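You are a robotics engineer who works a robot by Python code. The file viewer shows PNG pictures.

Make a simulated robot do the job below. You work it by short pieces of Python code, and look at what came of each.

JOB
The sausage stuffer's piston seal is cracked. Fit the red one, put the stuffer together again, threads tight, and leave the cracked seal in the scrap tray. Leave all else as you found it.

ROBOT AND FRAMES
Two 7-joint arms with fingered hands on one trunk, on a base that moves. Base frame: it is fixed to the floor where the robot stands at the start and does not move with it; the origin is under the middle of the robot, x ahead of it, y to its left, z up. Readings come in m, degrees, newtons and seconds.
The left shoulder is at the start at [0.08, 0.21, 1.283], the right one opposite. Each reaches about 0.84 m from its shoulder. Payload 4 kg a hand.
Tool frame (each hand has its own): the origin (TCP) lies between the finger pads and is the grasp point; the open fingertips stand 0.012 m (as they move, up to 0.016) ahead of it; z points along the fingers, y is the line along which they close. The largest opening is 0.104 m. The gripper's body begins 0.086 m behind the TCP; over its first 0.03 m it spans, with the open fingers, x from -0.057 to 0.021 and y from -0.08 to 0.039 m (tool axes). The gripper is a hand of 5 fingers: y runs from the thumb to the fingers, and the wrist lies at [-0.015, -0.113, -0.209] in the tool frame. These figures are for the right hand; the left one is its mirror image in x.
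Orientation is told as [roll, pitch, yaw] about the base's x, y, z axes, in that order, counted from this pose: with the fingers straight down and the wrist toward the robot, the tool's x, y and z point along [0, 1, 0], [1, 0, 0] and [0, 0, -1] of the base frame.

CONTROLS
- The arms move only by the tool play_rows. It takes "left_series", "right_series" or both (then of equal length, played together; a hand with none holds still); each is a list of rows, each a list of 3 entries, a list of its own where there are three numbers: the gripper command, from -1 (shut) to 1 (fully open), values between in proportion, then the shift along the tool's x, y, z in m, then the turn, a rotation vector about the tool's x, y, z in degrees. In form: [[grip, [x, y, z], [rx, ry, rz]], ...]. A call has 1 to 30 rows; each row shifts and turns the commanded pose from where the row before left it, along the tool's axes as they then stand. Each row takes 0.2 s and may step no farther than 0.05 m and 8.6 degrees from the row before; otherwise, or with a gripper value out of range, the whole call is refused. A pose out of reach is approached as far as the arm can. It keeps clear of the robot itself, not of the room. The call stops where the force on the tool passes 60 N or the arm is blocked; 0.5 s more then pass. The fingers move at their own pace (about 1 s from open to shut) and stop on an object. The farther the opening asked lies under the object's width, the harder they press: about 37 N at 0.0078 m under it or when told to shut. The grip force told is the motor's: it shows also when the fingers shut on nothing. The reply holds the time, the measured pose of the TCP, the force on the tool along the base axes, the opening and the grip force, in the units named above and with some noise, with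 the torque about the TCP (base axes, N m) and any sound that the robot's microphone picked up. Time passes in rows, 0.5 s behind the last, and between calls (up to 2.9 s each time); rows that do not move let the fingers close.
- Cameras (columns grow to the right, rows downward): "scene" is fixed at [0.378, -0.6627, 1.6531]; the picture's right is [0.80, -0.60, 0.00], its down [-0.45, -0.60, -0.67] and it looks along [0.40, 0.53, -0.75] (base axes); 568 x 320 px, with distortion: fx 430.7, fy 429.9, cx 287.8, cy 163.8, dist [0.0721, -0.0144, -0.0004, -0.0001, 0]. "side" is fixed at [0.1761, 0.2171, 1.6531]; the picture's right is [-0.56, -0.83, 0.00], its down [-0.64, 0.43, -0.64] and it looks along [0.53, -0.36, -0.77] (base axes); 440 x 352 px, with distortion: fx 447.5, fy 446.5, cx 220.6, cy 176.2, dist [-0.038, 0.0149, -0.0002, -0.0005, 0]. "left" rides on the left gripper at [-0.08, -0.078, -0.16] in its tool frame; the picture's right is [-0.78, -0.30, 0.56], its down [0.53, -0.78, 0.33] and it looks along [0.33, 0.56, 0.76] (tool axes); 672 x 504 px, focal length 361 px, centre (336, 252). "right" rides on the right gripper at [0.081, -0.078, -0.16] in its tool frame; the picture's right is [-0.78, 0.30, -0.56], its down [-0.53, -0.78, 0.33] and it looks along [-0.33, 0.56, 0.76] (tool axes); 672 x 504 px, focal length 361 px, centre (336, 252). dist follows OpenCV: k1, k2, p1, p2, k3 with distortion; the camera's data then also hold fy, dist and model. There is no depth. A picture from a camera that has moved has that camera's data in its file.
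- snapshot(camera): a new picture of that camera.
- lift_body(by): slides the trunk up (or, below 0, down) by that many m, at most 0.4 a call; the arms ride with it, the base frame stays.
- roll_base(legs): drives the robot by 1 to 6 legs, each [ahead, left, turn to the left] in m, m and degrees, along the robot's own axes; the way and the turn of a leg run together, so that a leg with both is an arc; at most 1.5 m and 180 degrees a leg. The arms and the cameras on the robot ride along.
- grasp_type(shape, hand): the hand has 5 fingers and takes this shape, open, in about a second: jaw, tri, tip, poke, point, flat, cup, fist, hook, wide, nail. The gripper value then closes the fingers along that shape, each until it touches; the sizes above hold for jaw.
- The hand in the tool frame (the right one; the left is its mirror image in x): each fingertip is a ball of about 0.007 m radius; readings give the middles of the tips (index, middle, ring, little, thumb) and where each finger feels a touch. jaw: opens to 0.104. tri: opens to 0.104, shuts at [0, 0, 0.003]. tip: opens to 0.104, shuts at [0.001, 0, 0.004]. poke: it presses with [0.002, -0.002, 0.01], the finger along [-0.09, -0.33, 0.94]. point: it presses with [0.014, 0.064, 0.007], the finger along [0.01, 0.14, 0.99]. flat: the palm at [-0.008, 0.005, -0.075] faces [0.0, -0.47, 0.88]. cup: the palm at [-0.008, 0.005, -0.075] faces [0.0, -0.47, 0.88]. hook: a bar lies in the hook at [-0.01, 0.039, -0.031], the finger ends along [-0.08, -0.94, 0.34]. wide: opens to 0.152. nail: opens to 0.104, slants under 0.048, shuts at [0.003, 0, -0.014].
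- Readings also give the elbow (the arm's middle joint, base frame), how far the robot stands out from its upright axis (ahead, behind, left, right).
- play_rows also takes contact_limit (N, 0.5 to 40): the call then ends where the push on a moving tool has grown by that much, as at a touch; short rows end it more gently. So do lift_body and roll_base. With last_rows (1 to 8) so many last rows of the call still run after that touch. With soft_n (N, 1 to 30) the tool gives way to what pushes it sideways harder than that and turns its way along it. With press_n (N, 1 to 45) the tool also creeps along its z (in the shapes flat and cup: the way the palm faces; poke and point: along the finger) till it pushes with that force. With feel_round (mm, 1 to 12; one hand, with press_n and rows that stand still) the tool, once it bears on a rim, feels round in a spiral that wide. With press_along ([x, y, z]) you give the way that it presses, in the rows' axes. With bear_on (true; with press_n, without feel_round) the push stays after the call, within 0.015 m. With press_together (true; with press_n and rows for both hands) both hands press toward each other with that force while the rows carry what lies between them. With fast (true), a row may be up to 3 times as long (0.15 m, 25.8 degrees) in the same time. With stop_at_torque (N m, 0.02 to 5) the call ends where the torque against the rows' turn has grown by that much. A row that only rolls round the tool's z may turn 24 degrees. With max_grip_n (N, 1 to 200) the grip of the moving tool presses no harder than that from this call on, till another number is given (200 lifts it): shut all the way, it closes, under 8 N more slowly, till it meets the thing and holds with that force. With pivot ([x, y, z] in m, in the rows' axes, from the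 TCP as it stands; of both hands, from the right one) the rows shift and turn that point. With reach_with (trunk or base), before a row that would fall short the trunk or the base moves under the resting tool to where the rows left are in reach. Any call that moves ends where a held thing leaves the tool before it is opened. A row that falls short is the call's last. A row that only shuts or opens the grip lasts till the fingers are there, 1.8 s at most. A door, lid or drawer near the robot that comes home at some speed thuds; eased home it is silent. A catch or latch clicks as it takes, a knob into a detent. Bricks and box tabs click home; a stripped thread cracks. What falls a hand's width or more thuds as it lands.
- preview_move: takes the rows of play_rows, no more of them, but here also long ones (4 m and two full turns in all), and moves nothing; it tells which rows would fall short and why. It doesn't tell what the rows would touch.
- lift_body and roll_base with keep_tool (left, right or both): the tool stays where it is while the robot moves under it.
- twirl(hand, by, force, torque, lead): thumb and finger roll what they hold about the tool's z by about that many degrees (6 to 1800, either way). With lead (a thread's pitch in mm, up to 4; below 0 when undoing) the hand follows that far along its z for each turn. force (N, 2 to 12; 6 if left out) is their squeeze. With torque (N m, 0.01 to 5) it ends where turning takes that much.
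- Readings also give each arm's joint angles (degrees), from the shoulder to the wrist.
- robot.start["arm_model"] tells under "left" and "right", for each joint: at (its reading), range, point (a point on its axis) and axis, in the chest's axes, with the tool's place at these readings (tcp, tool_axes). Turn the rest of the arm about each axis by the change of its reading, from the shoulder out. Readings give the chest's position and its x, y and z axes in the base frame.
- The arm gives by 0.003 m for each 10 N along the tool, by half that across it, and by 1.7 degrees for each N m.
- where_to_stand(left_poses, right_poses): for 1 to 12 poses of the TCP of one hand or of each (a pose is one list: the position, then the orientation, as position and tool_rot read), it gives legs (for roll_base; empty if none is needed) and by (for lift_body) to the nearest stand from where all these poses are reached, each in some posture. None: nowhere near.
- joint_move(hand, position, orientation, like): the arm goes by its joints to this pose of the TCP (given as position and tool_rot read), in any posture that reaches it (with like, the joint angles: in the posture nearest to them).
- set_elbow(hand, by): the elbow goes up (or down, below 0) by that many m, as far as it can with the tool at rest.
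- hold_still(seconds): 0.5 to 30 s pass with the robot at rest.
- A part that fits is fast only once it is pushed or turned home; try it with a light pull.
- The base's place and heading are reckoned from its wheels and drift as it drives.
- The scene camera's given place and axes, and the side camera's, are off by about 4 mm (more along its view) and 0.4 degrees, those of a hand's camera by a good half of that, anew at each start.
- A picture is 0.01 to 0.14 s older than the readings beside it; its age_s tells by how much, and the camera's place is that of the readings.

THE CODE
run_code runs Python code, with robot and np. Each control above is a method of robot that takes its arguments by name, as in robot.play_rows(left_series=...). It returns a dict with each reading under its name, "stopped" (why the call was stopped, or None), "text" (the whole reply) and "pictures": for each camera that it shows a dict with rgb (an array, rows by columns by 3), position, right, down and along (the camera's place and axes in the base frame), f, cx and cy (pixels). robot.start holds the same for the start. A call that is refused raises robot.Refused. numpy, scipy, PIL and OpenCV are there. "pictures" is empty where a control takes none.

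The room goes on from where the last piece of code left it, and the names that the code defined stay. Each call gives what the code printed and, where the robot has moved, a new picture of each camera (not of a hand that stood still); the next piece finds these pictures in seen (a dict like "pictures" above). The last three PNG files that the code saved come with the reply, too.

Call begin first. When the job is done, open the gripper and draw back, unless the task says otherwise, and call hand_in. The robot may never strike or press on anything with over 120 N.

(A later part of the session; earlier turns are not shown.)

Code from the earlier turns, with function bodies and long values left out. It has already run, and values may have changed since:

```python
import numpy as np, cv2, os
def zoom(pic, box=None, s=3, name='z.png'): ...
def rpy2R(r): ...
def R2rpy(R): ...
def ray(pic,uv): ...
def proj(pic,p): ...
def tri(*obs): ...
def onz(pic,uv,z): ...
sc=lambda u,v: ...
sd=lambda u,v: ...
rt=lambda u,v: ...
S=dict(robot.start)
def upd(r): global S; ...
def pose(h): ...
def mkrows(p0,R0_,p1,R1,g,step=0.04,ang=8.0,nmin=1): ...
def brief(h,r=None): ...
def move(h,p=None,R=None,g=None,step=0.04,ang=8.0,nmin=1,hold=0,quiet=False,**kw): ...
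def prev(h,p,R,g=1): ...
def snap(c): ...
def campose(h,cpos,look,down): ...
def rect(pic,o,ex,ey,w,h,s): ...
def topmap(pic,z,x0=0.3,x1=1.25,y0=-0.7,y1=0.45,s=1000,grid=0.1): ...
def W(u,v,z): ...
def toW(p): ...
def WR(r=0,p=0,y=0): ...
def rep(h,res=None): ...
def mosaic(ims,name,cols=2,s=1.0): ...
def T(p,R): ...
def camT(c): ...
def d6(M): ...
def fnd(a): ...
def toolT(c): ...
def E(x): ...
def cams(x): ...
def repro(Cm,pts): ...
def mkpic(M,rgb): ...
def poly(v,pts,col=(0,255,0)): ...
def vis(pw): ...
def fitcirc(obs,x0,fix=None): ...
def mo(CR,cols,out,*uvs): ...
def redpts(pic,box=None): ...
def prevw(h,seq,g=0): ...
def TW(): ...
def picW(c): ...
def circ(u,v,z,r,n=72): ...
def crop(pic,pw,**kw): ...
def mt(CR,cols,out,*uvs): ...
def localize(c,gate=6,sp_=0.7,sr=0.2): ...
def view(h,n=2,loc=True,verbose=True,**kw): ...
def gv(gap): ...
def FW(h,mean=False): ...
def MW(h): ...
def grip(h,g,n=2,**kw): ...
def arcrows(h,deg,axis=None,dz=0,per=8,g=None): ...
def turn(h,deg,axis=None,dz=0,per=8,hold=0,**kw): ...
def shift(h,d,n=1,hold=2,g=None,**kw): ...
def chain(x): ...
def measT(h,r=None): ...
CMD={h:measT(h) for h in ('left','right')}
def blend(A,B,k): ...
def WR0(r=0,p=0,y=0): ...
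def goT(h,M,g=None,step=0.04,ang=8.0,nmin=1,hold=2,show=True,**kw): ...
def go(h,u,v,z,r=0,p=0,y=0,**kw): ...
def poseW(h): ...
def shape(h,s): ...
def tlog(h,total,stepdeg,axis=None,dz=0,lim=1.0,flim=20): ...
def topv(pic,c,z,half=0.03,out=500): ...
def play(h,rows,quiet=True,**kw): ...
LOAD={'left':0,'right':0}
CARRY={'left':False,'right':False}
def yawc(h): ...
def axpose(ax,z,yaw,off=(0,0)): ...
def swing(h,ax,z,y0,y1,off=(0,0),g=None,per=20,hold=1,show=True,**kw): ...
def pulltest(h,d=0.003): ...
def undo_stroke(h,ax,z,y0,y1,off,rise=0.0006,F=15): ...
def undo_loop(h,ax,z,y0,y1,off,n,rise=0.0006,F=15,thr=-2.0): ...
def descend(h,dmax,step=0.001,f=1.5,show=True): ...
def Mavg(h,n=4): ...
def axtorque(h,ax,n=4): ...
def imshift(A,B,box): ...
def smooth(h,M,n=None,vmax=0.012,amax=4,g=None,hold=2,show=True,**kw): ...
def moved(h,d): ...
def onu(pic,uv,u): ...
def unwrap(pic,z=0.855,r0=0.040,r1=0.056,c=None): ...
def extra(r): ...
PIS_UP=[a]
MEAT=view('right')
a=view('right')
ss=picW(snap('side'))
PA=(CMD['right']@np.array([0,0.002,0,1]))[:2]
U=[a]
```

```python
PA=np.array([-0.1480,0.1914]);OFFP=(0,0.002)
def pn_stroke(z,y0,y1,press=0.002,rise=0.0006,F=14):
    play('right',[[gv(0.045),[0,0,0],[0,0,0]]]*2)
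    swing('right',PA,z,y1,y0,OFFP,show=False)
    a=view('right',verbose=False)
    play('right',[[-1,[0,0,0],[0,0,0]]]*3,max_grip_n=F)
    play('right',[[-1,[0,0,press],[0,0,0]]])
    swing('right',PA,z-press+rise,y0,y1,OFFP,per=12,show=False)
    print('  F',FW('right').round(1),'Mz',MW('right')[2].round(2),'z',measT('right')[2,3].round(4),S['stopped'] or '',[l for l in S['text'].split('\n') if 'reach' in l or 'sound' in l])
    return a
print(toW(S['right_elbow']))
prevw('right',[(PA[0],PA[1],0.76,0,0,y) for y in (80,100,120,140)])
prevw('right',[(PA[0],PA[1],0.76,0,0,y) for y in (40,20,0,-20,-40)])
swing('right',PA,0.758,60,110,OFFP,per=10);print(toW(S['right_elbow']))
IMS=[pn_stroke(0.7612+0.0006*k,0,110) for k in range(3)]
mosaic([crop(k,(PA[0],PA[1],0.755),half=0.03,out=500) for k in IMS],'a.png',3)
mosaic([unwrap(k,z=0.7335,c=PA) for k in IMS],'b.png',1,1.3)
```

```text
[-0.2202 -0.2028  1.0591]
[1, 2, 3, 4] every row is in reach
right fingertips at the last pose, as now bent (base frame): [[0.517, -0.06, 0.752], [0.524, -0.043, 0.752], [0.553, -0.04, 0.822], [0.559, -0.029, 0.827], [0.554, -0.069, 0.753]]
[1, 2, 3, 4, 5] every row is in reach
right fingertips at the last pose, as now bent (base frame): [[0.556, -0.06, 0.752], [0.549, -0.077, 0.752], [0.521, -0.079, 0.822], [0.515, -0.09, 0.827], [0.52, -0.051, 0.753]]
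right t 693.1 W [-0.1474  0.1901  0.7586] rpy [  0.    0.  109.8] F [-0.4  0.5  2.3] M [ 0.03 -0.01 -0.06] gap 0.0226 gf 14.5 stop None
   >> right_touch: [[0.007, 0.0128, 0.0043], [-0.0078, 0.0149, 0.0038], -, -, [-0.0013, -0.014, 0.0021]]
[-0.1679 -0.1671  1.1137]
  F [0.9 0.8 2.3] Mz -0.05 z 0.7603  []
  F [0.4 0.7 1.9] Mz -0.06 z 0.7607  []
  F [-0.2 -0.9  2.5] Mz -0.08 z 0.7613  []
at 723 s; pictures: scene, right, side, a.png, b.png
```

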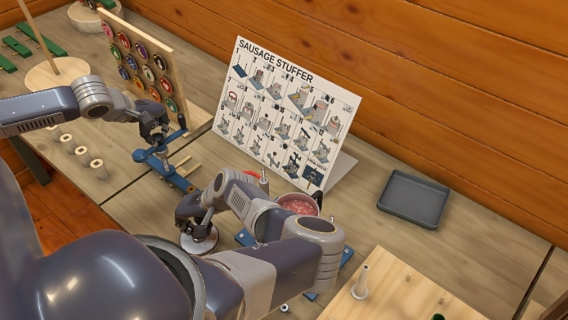

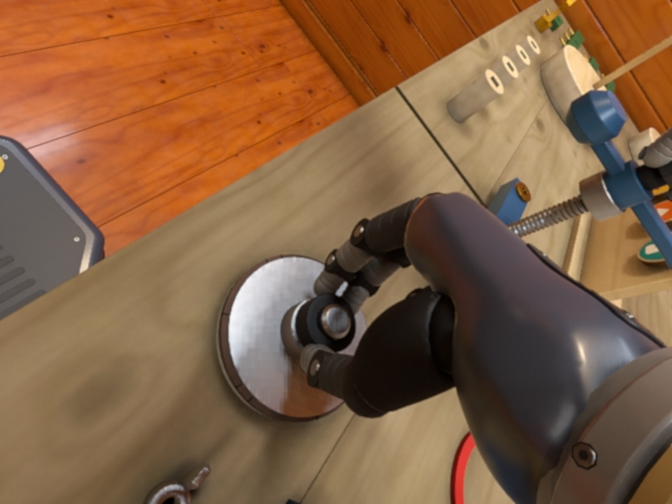

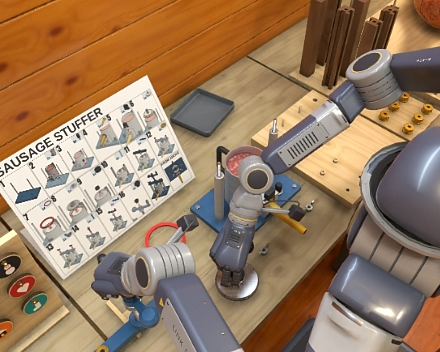

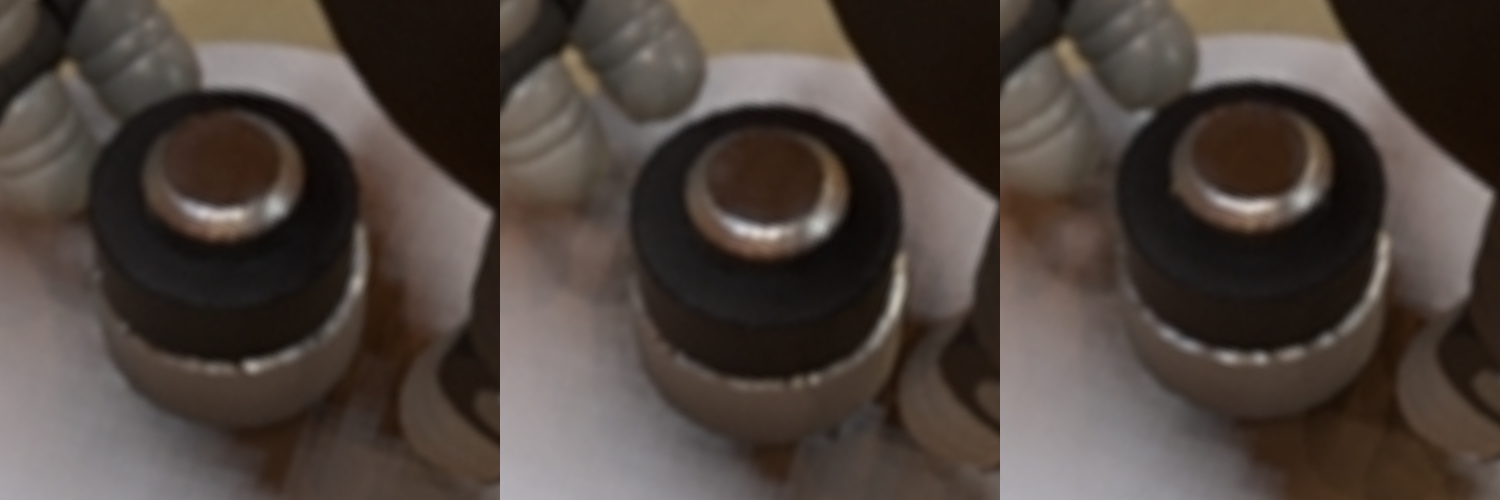

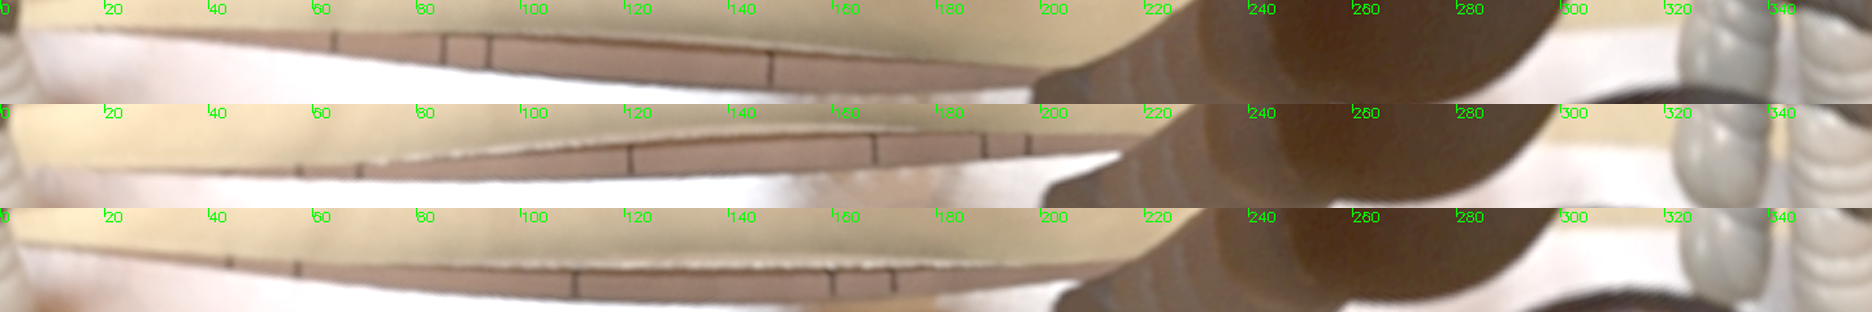

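```python
def pn_stroke(z,y0,y1,press=8,F=16,per=10,dz=0.0):
    play('right',[[gv(0.045),[0,0,0],[0,0,0]]]*2)
    swing('right',PA,z,y1,y0,OFFP,show=False)
    a=view('right',verbose=False)
    play('right',[[-1,[0,0,0],[0,0,0]]]*3,max_grip_n=F)
    play('right',[[-1,[0,0,press/2200],[0,0,0]]]+[[-1,[0,0,0],[0,0,0]]]*2)
    f=FW('right',True)[2]
    if abs(f-press)>1.5: play('right',[[-1,[0,0,float(np.clip((press-f)/2500,-0.002,0.002))],[0,0,0]]]+[[-1,[0,0,0],[0,0,0]]]*2)
    f=FW('right',True)[2]
    swing('right',PA,CMD['right'][2,3]+dz,y0,y1,OFFP,per=per,show=False)
    print('  f0 %.1f F'%f,FW('right').round(1),'Mz',MW('right')[2].round(2),'z',measT('right')[2,3].round(4),'gap',S['right_finger_gap'],S['stopped'] or '',[l for l in S['text'].split('\n') if 'reach' in l or 'sound' in l])
    return a
IMS=[pn_stroke(0.7615+0.0004*k,0,120,dz=0.0004) for k in range(4)]
mosaic([crop(k,(PA[0],PA[1],0.755),half=0.03,out=450) for k in IMS],'a.png',4)
mosaic([unwrap(k,z=0.7335,c=PA) for k in IMS],'b.png',1,1.3)
```

```text
f0 7.9 F [ 0.7 -1.8  5.9] Mz -0.08 z 0.7601 gap 0.0249  []
  f0 7.6 F [0.1 0.1 5.8] Mz -0.09 z 0.7598 gap 0.0235  []
  f0 7.4 F [ 0.8 -0.1  5.9] Mz -0.08 z 0.7598 gap 0.0224  []
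   (rebased by [-0.6 -2.2  3.4 -0.  -0.1 -0.2] )
  f0 6.6 F [ 1.  -0.7  6.7] Mz -0.11 z 0.7586 gap 0.0272  []
at 768 s; pictures: scene, right, side, a.png, b.png
```

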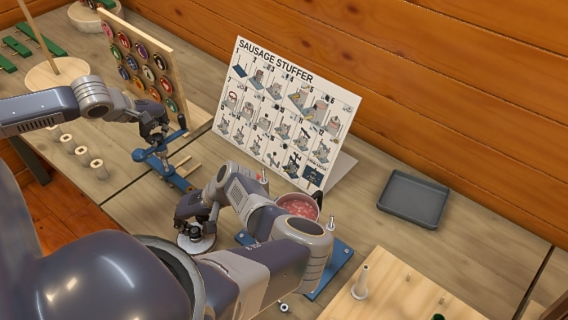

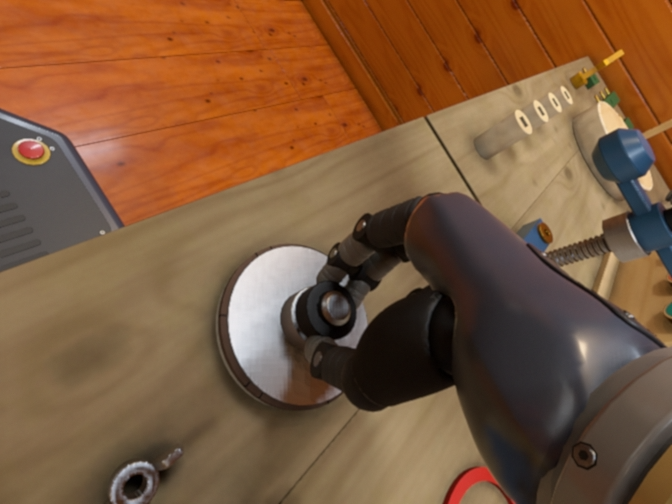

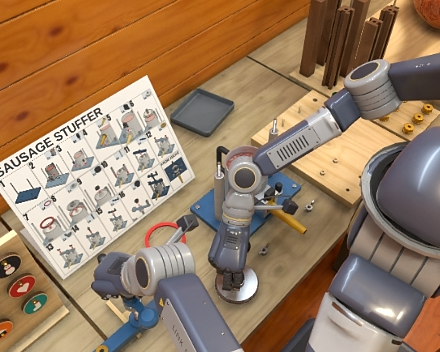

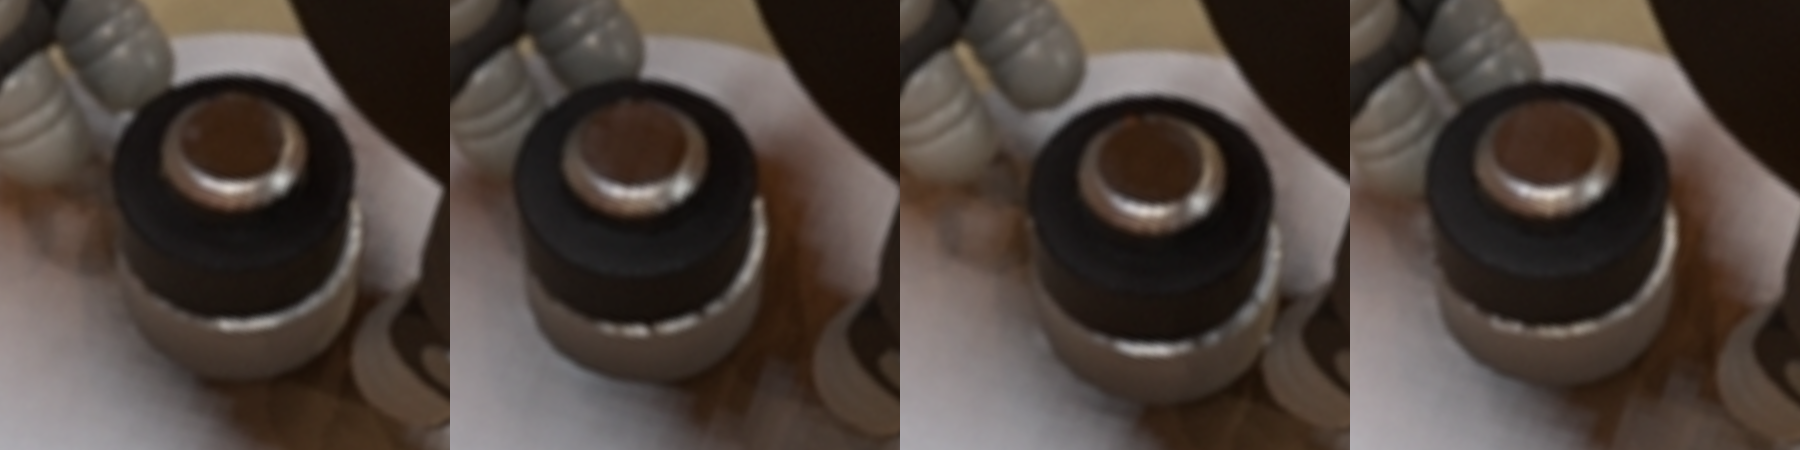

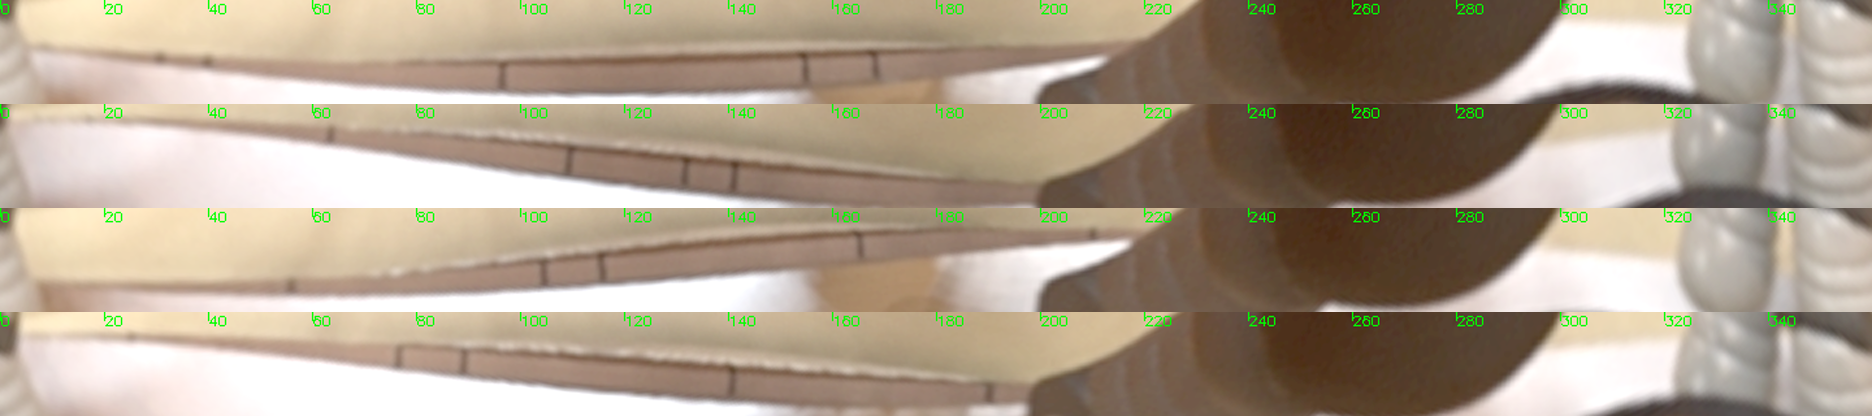

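```python
play('right',[[gv(0.045),[0,0,0],[0,0,0]]]*2)
swing('right',PA,0.763,120,0,OFFP,show=False)
go('right',PA[0]-0.002,PA[1],0.763,0,0,0)
a0=view('right')
play('right',[[-1,[0,0,0],[0,0,0]]]*4,max_grip_n=18)
play('right',[[-1,[0,0,0.0025],[0,0,0]]]*2+[[-1,[0,0,0],[0,0,0]]]*2);print(FW('right',True))
U=[view('right',verbose=False)]
for deg,per in ((30,1),(30,2),(30,5)):
    play('right',arcrows('right',deg,PA,per=per));print(deg,per,FW('right').round(1),MW('right').round(2),axtorque('right',PA,2),S['right_fingertips'][0],S['right_fingertips'][1],S['right_fingertips'][4],S['right_gripper_force'])
    U.append(view('right',verbose=False))
mosaic([unwrap(k,z=0.7335,c=PA) for k in [a0]+U],'b.png',1,1.3)
mosaic([crop(k,(PA[0],PA[1],0.75),half=0.035,out=450) for k in U],'a.png',4)
```

```text
right t 773.1 W [-0.1499  0.1908  0.7656] rpy [ 0.1 -0.2 -0.1] F [-0.3  0.1  0.7] M [-0.   -0.01  0.03] gap 0.0453 gf 0.0 stop None
  loc right n 45 tool W [-0.1494  0.1912  0.7655] rpy [ 0.1  -0.    0.01] corr mm [ 0.7 -0.3  0.1]
[-1.5112 -2.6845  8.44  ]
30 1 [0.3 0.9 5.1] [ 0.   0.  -0.1] (np.float64(-0.06318679351883272), array([0.6491, 1.1297, 5.88  ])) [0.0088, 0.0178, 0.0042] [-0.0092, 0.0154, 0.0025] [-0.0004, -0.0195, 0.0019] 17.7
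30 2 [-0.5 -0.5  6.8] [-0.06 -0.01 -0.07] (np.float64(-0.05947107916190865), array([-0.2298, -0.8406,  6.95  ])) [0.009, 0.0182, 0.0022] [-0.0092, 0.0154, 0.0025] [-0.0011, -0.0204, 0.0032] 17.7
30 5 [ 0.1 -0.6  6.6] [ 0.    0.01 -0.08] (np.float64(-0.04032878941463259), array([-0.2155, -0.7976,  7.31  ])) [0.0101, 0.018, 0.0039] [-0.0093, 0.0147, 0.0044] [-0.0011, -0.0183, 0.0026] 18.1
at 790 s; pictures: scene, right, side, b.png, a.png
```

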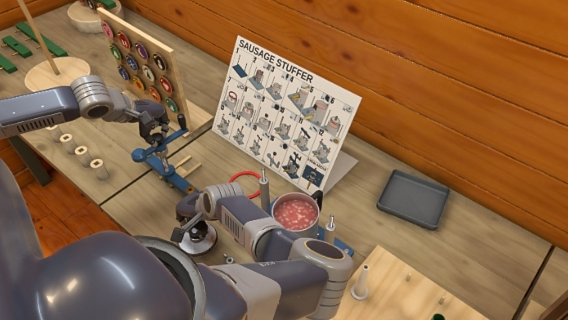

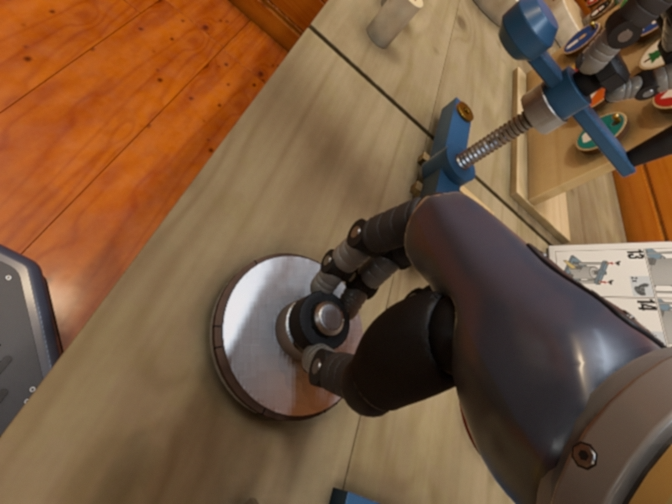

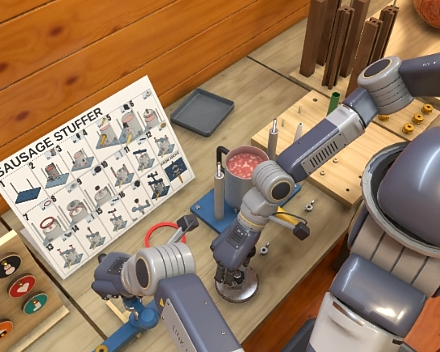

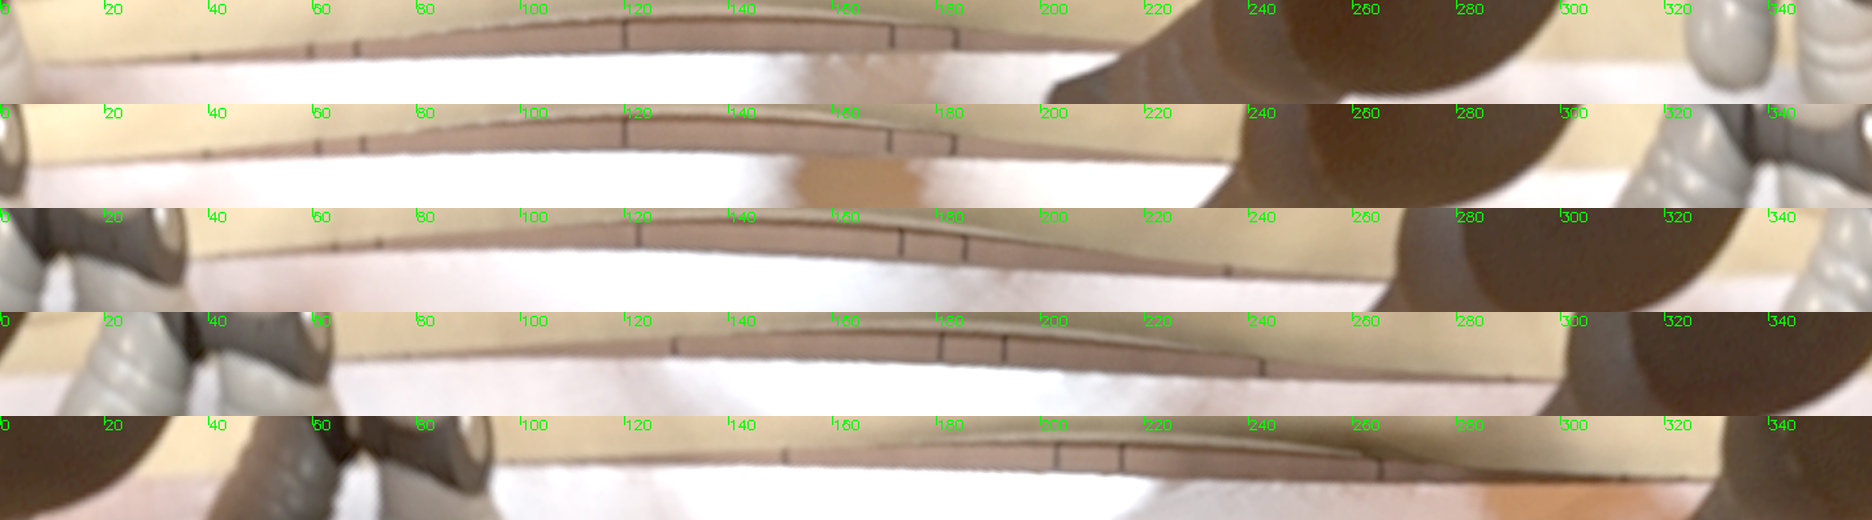

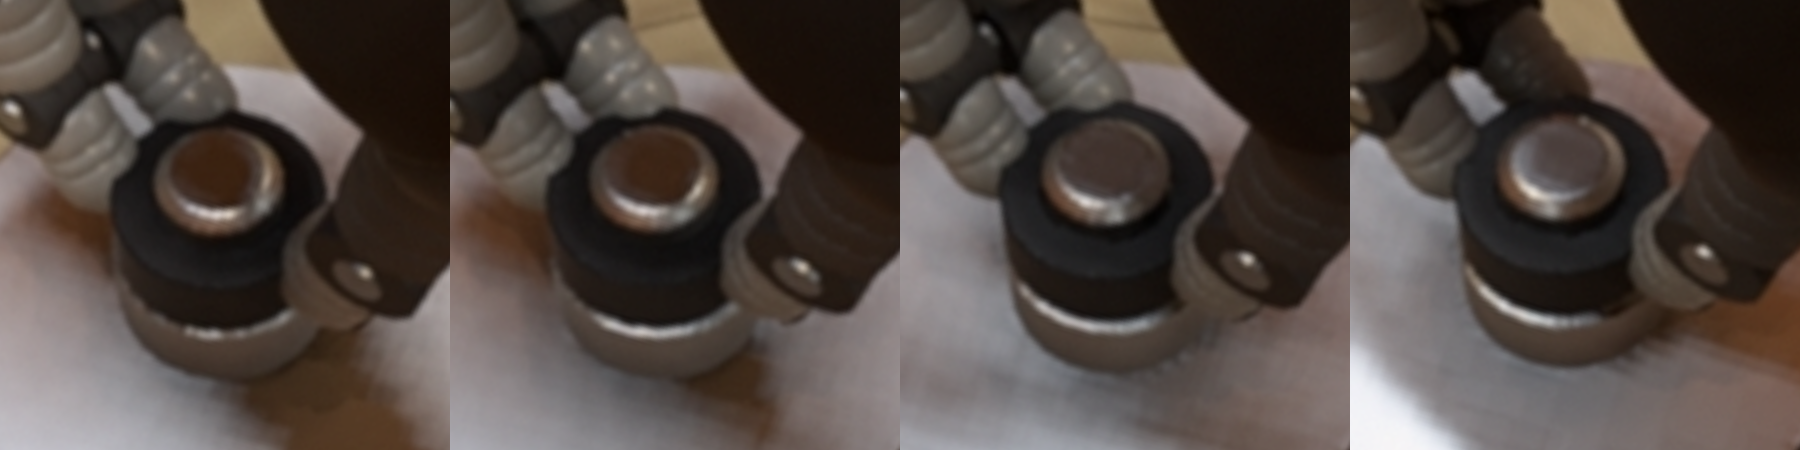

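```python
def pn_look():
    play('right',[[gv(0.05),[0,0,0],[0,0,0]]]*2)
    y=yawc('right')
    if abs(y)>1: swing('right',PA,CMD['right'][2,3]+0.003,y,0,OFFP,show=False)
    go('right',PA[0]-0.002,PA[1],0.765,0,0,0,show=False)
    return view('right',n=3,verbose=False)
L0=pn_look()
IMS=[pn_stroke(0.762+0.0004*k,0,120,press=9,F=18,per=1.4,dz=0.0004) for k in range(4)]
L1=pn_look()
mosaic([crop(k,(PA[0],PA[1],0.755),half=0.03,out=600) for k in (a0,L0,L1)],'a.png',3)
mosaic([unwrap(k,z=0.7335,c=PA) for k in IMS+[L1]],'b.png',1,1.3)
```

```text
f0 6.3 F [ 0.6 -0.9  4.7] Mz -0.13 z 0.7605 gap 0.0218  []
   (rebased by [ 2.9 -3.2 -0.6 -0.1  0.2 -0.3] )
  f0 7.3 F [ 0.6 -0.6  6.5] Mz -0.12 z 0.7599 gap 0.0232  []
   (rebased by [ 0.  -3.8  0.6 -0.1 -0.3 -0.3] )
  f0 7.5 F [ 1.4 -0.1  6. ] Mz -0.1 z 0.7597 gap 0.0254  []
   (rebased by [ 2.4 -2.3  0.8 -0.1  0.1 -0.5] )
  f0 9.5 F [ 0.3 -0.2  6. ] Mz -0.08 z 0.7599 gap 0.0238  []
at 908 s; pictures: scene, right, left, side, a.png, b.png
```

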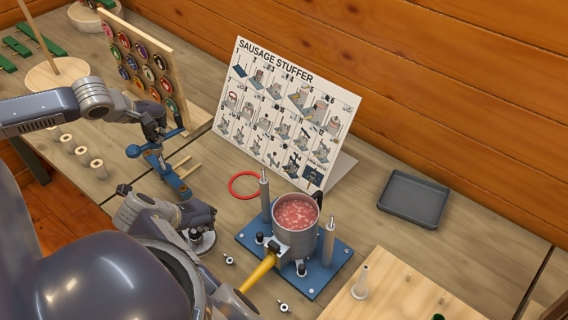

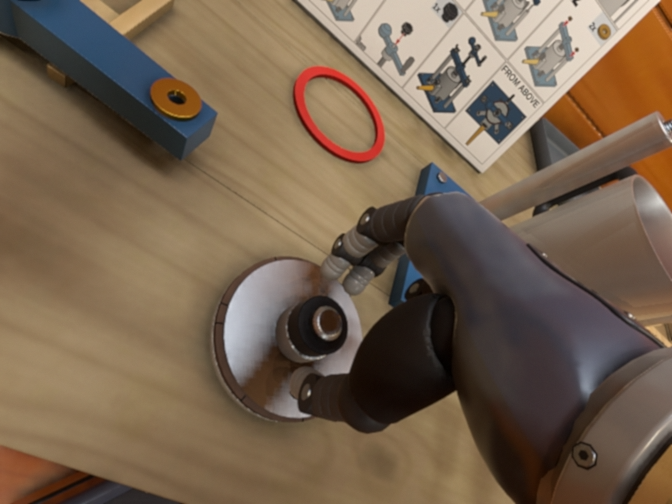

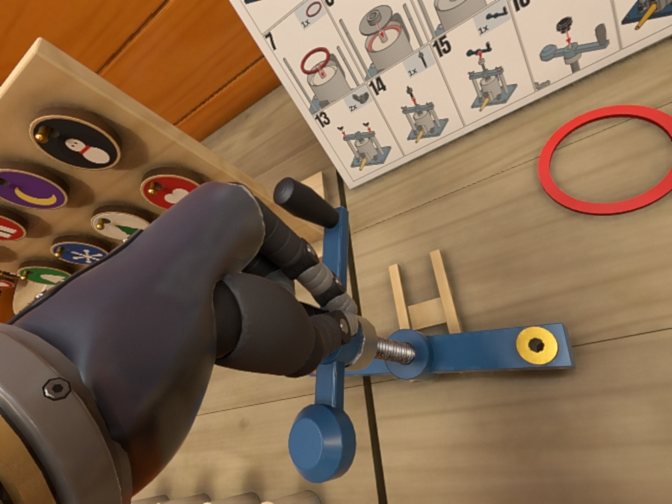

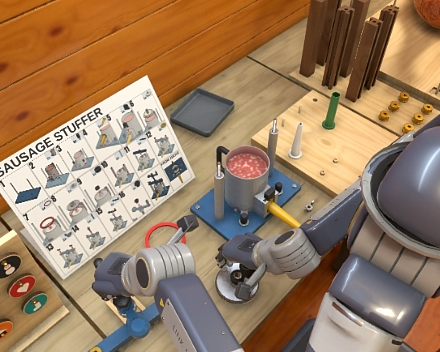

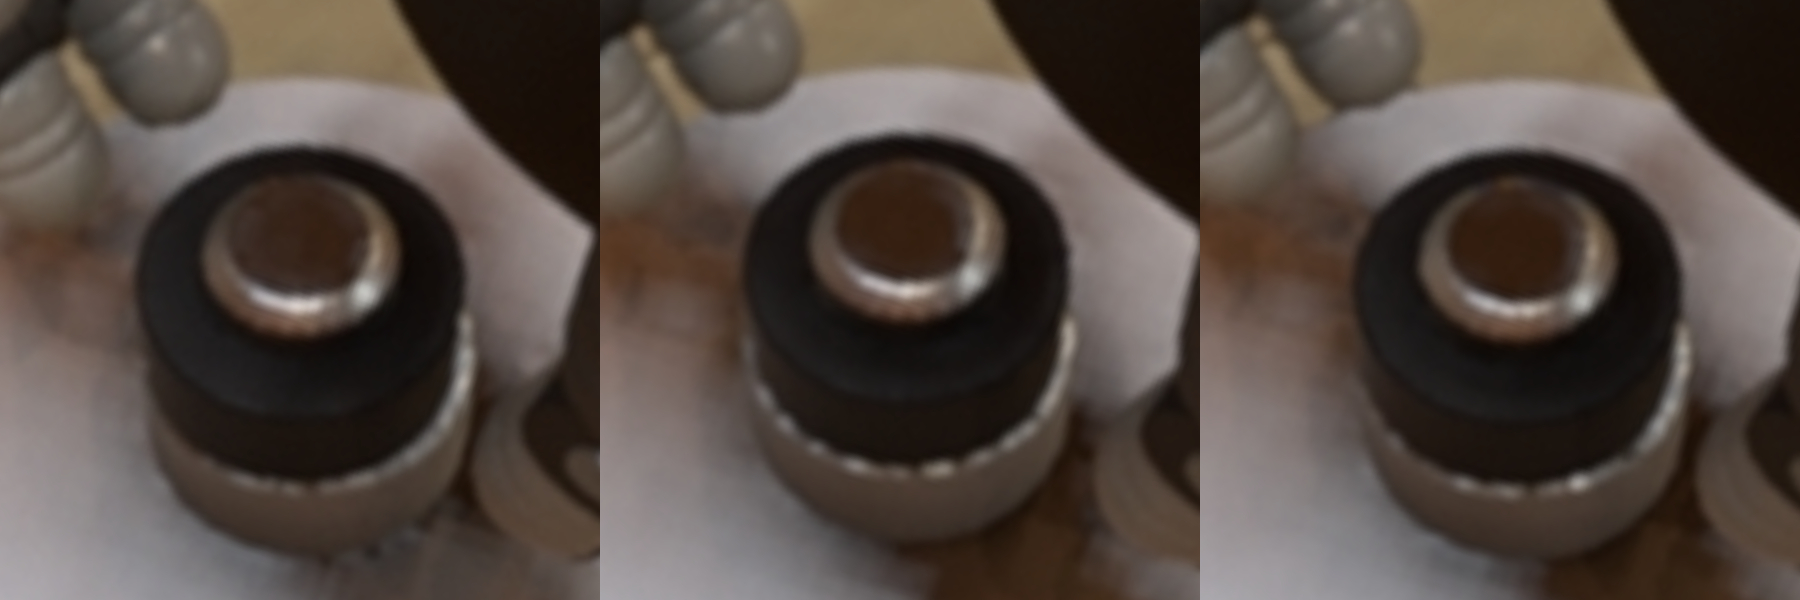

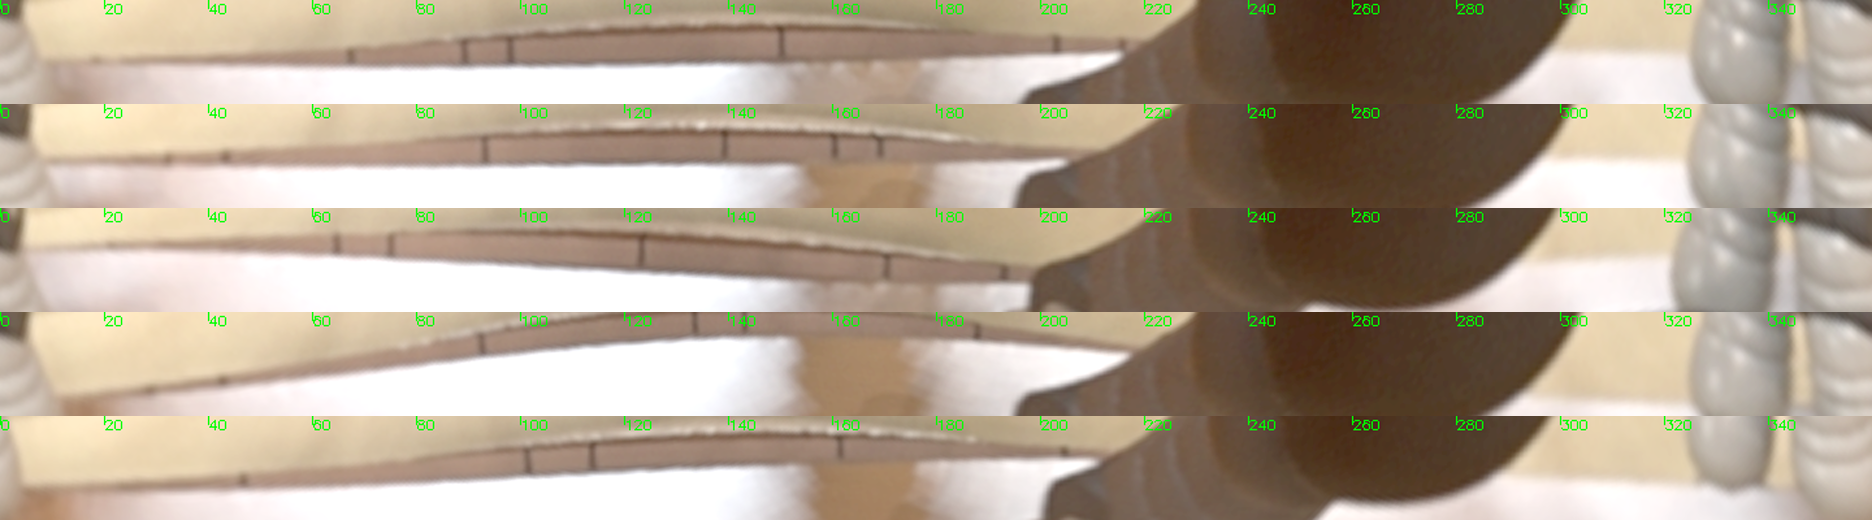

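```python
QUIETL=False
r=upd(robot.hold_still(seconds=1));print(r['text'])
lb=view('left')
go('right',-0.15,0.18,0.83,0,0,10,show=False)
go('right',-0.13,0.17,0.84,-20,-24,50)
rb=view('right')
sn=picW(snap('scene'))
mosaic([crop(lb,(-0.066,0.399,0.82),half=0.13,out=700),crop(rb,(-0.066,0.399,0.80),half=0.13,out=700),crop(sn,(-0.066,0.399,0.80),half=0.13,out=700)],'a.png',3)
```

```text
time_s: 908.6
left_position: [0.574, 0.1594, 0.8818]
left_tool_rot: [-0.4, 0.3, 26.7]
left_wrist_force: [0.0, -0.7, -0.1]
left_mean force: [-0.05, -0.66, 0.1]
left_moment: [-0.02, -0.05, 0.03]
left_finger_gap: 0.0002
left_gripper_force: 24.7
left_shape: tip
left_fingertips: [[-0.0022, 0.0027, 0.0023], [0.0088, -0.0017, -0.0576], [0.0245, -0.0038, -0.065], [0.0367, -0.0063, -0.0697], [0.0015, -0.005, 0.0023]]
left_joint angles: [96.5, 53.9, -109.1, 105.0, 27.4, -53.7, 40.2]
left_elbow: [0.1658, 0.1616, 1.1117]
right_position: [0.5352, -0.0615, 0.7661]
right_tool_rot: [-0.1, 0.0, 11.9]
right_wrist_force: [-0.5, -0.2, 0.6]
right_mean force: [-0.01, -0.01, -0.09]
right_moment: [0.01, -0.05, 0.03]
right_finger_gap: 0.0502
right_gripper_force: 0.1
right_shape: tri
right_fingertips: [[0.0092, 0.0315, 0.004], [-0.0091, 0.0317, 0.0037], [-0.0256, -0.0074, -0.0564], [-0.0367, -0.0072, -0.0608], [-0.0002, -0.0334, 0.0034]]
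right_joint angles: [-34.0, 26.6, -53.8, 63.1, -16.1, -76.9, 88.8]
right_elbow: [0.447, -0.4021, 1.0083]
trunk travel left (down, up): [-0.657, 0.183]
robot x, y, heading: [0.2268, -0.2854, 11.8]
stands out: [0.474, 0.27, 0.527, 0.298]
chest position: [0.2308, -0.285, 1.2816]
chest axes: [[0.9783, 0.2071, -0.0015], [-0.2071, 0.9783, -0.0015], [0.0012, 0.0018, 1.0]]
  loc left n 24 tool W [-0.0666  0.3976  0.8815] rpy [-0.37  0.31 14.56] corr mm [-0.  -0.3 -0.1]
right t 911.2 W [-0.1301  0.1702  0.8415] rpy [-20.2 -24.   50.2] F [ 0.9  1.2 -0.1] M [-0.01 -0.04  0.02] gap 0.0502 gf 0.1 stop None
  loc right n 39 tool W [-0.1301  0.1697  0.8412] rpy [-20.2  -23.96  50.11] corr mm [-0.2 -0.3 -0.5]
at 911 s; pictures: scene, right, side
```

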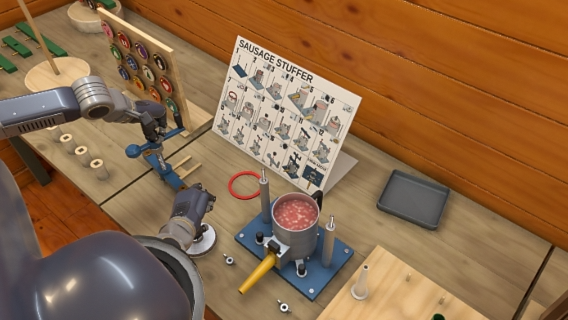

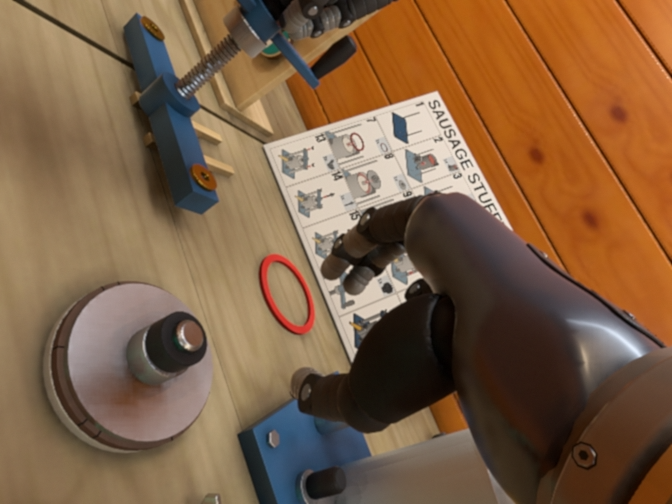

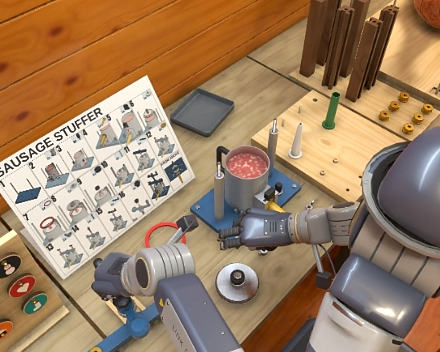

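View /workdir/runs/start0/a.png

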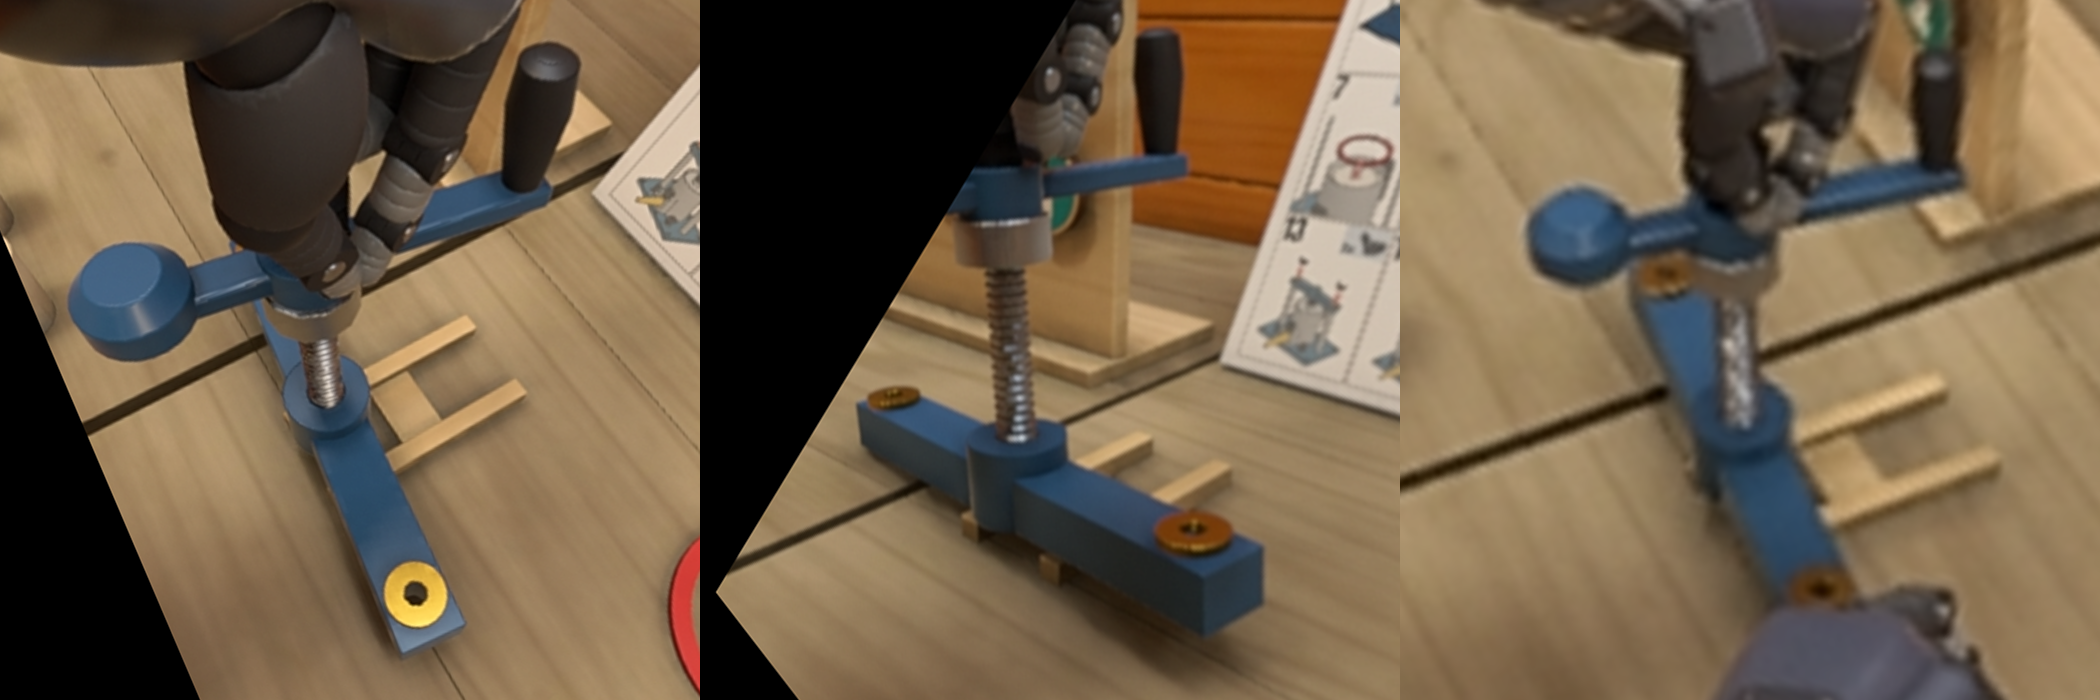

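```python
CR=[crop(k,(-0.07,0.37,0.755),half=0.1,out=900) for k in (lb,rb)]+[crop(k,(-0.07,0.41,0.86),half=0.1,out=900) for k in (lb,rb)]
mosaic(CR,'b.png',2)
```

```text
at 911 s; pictures: b.png
```

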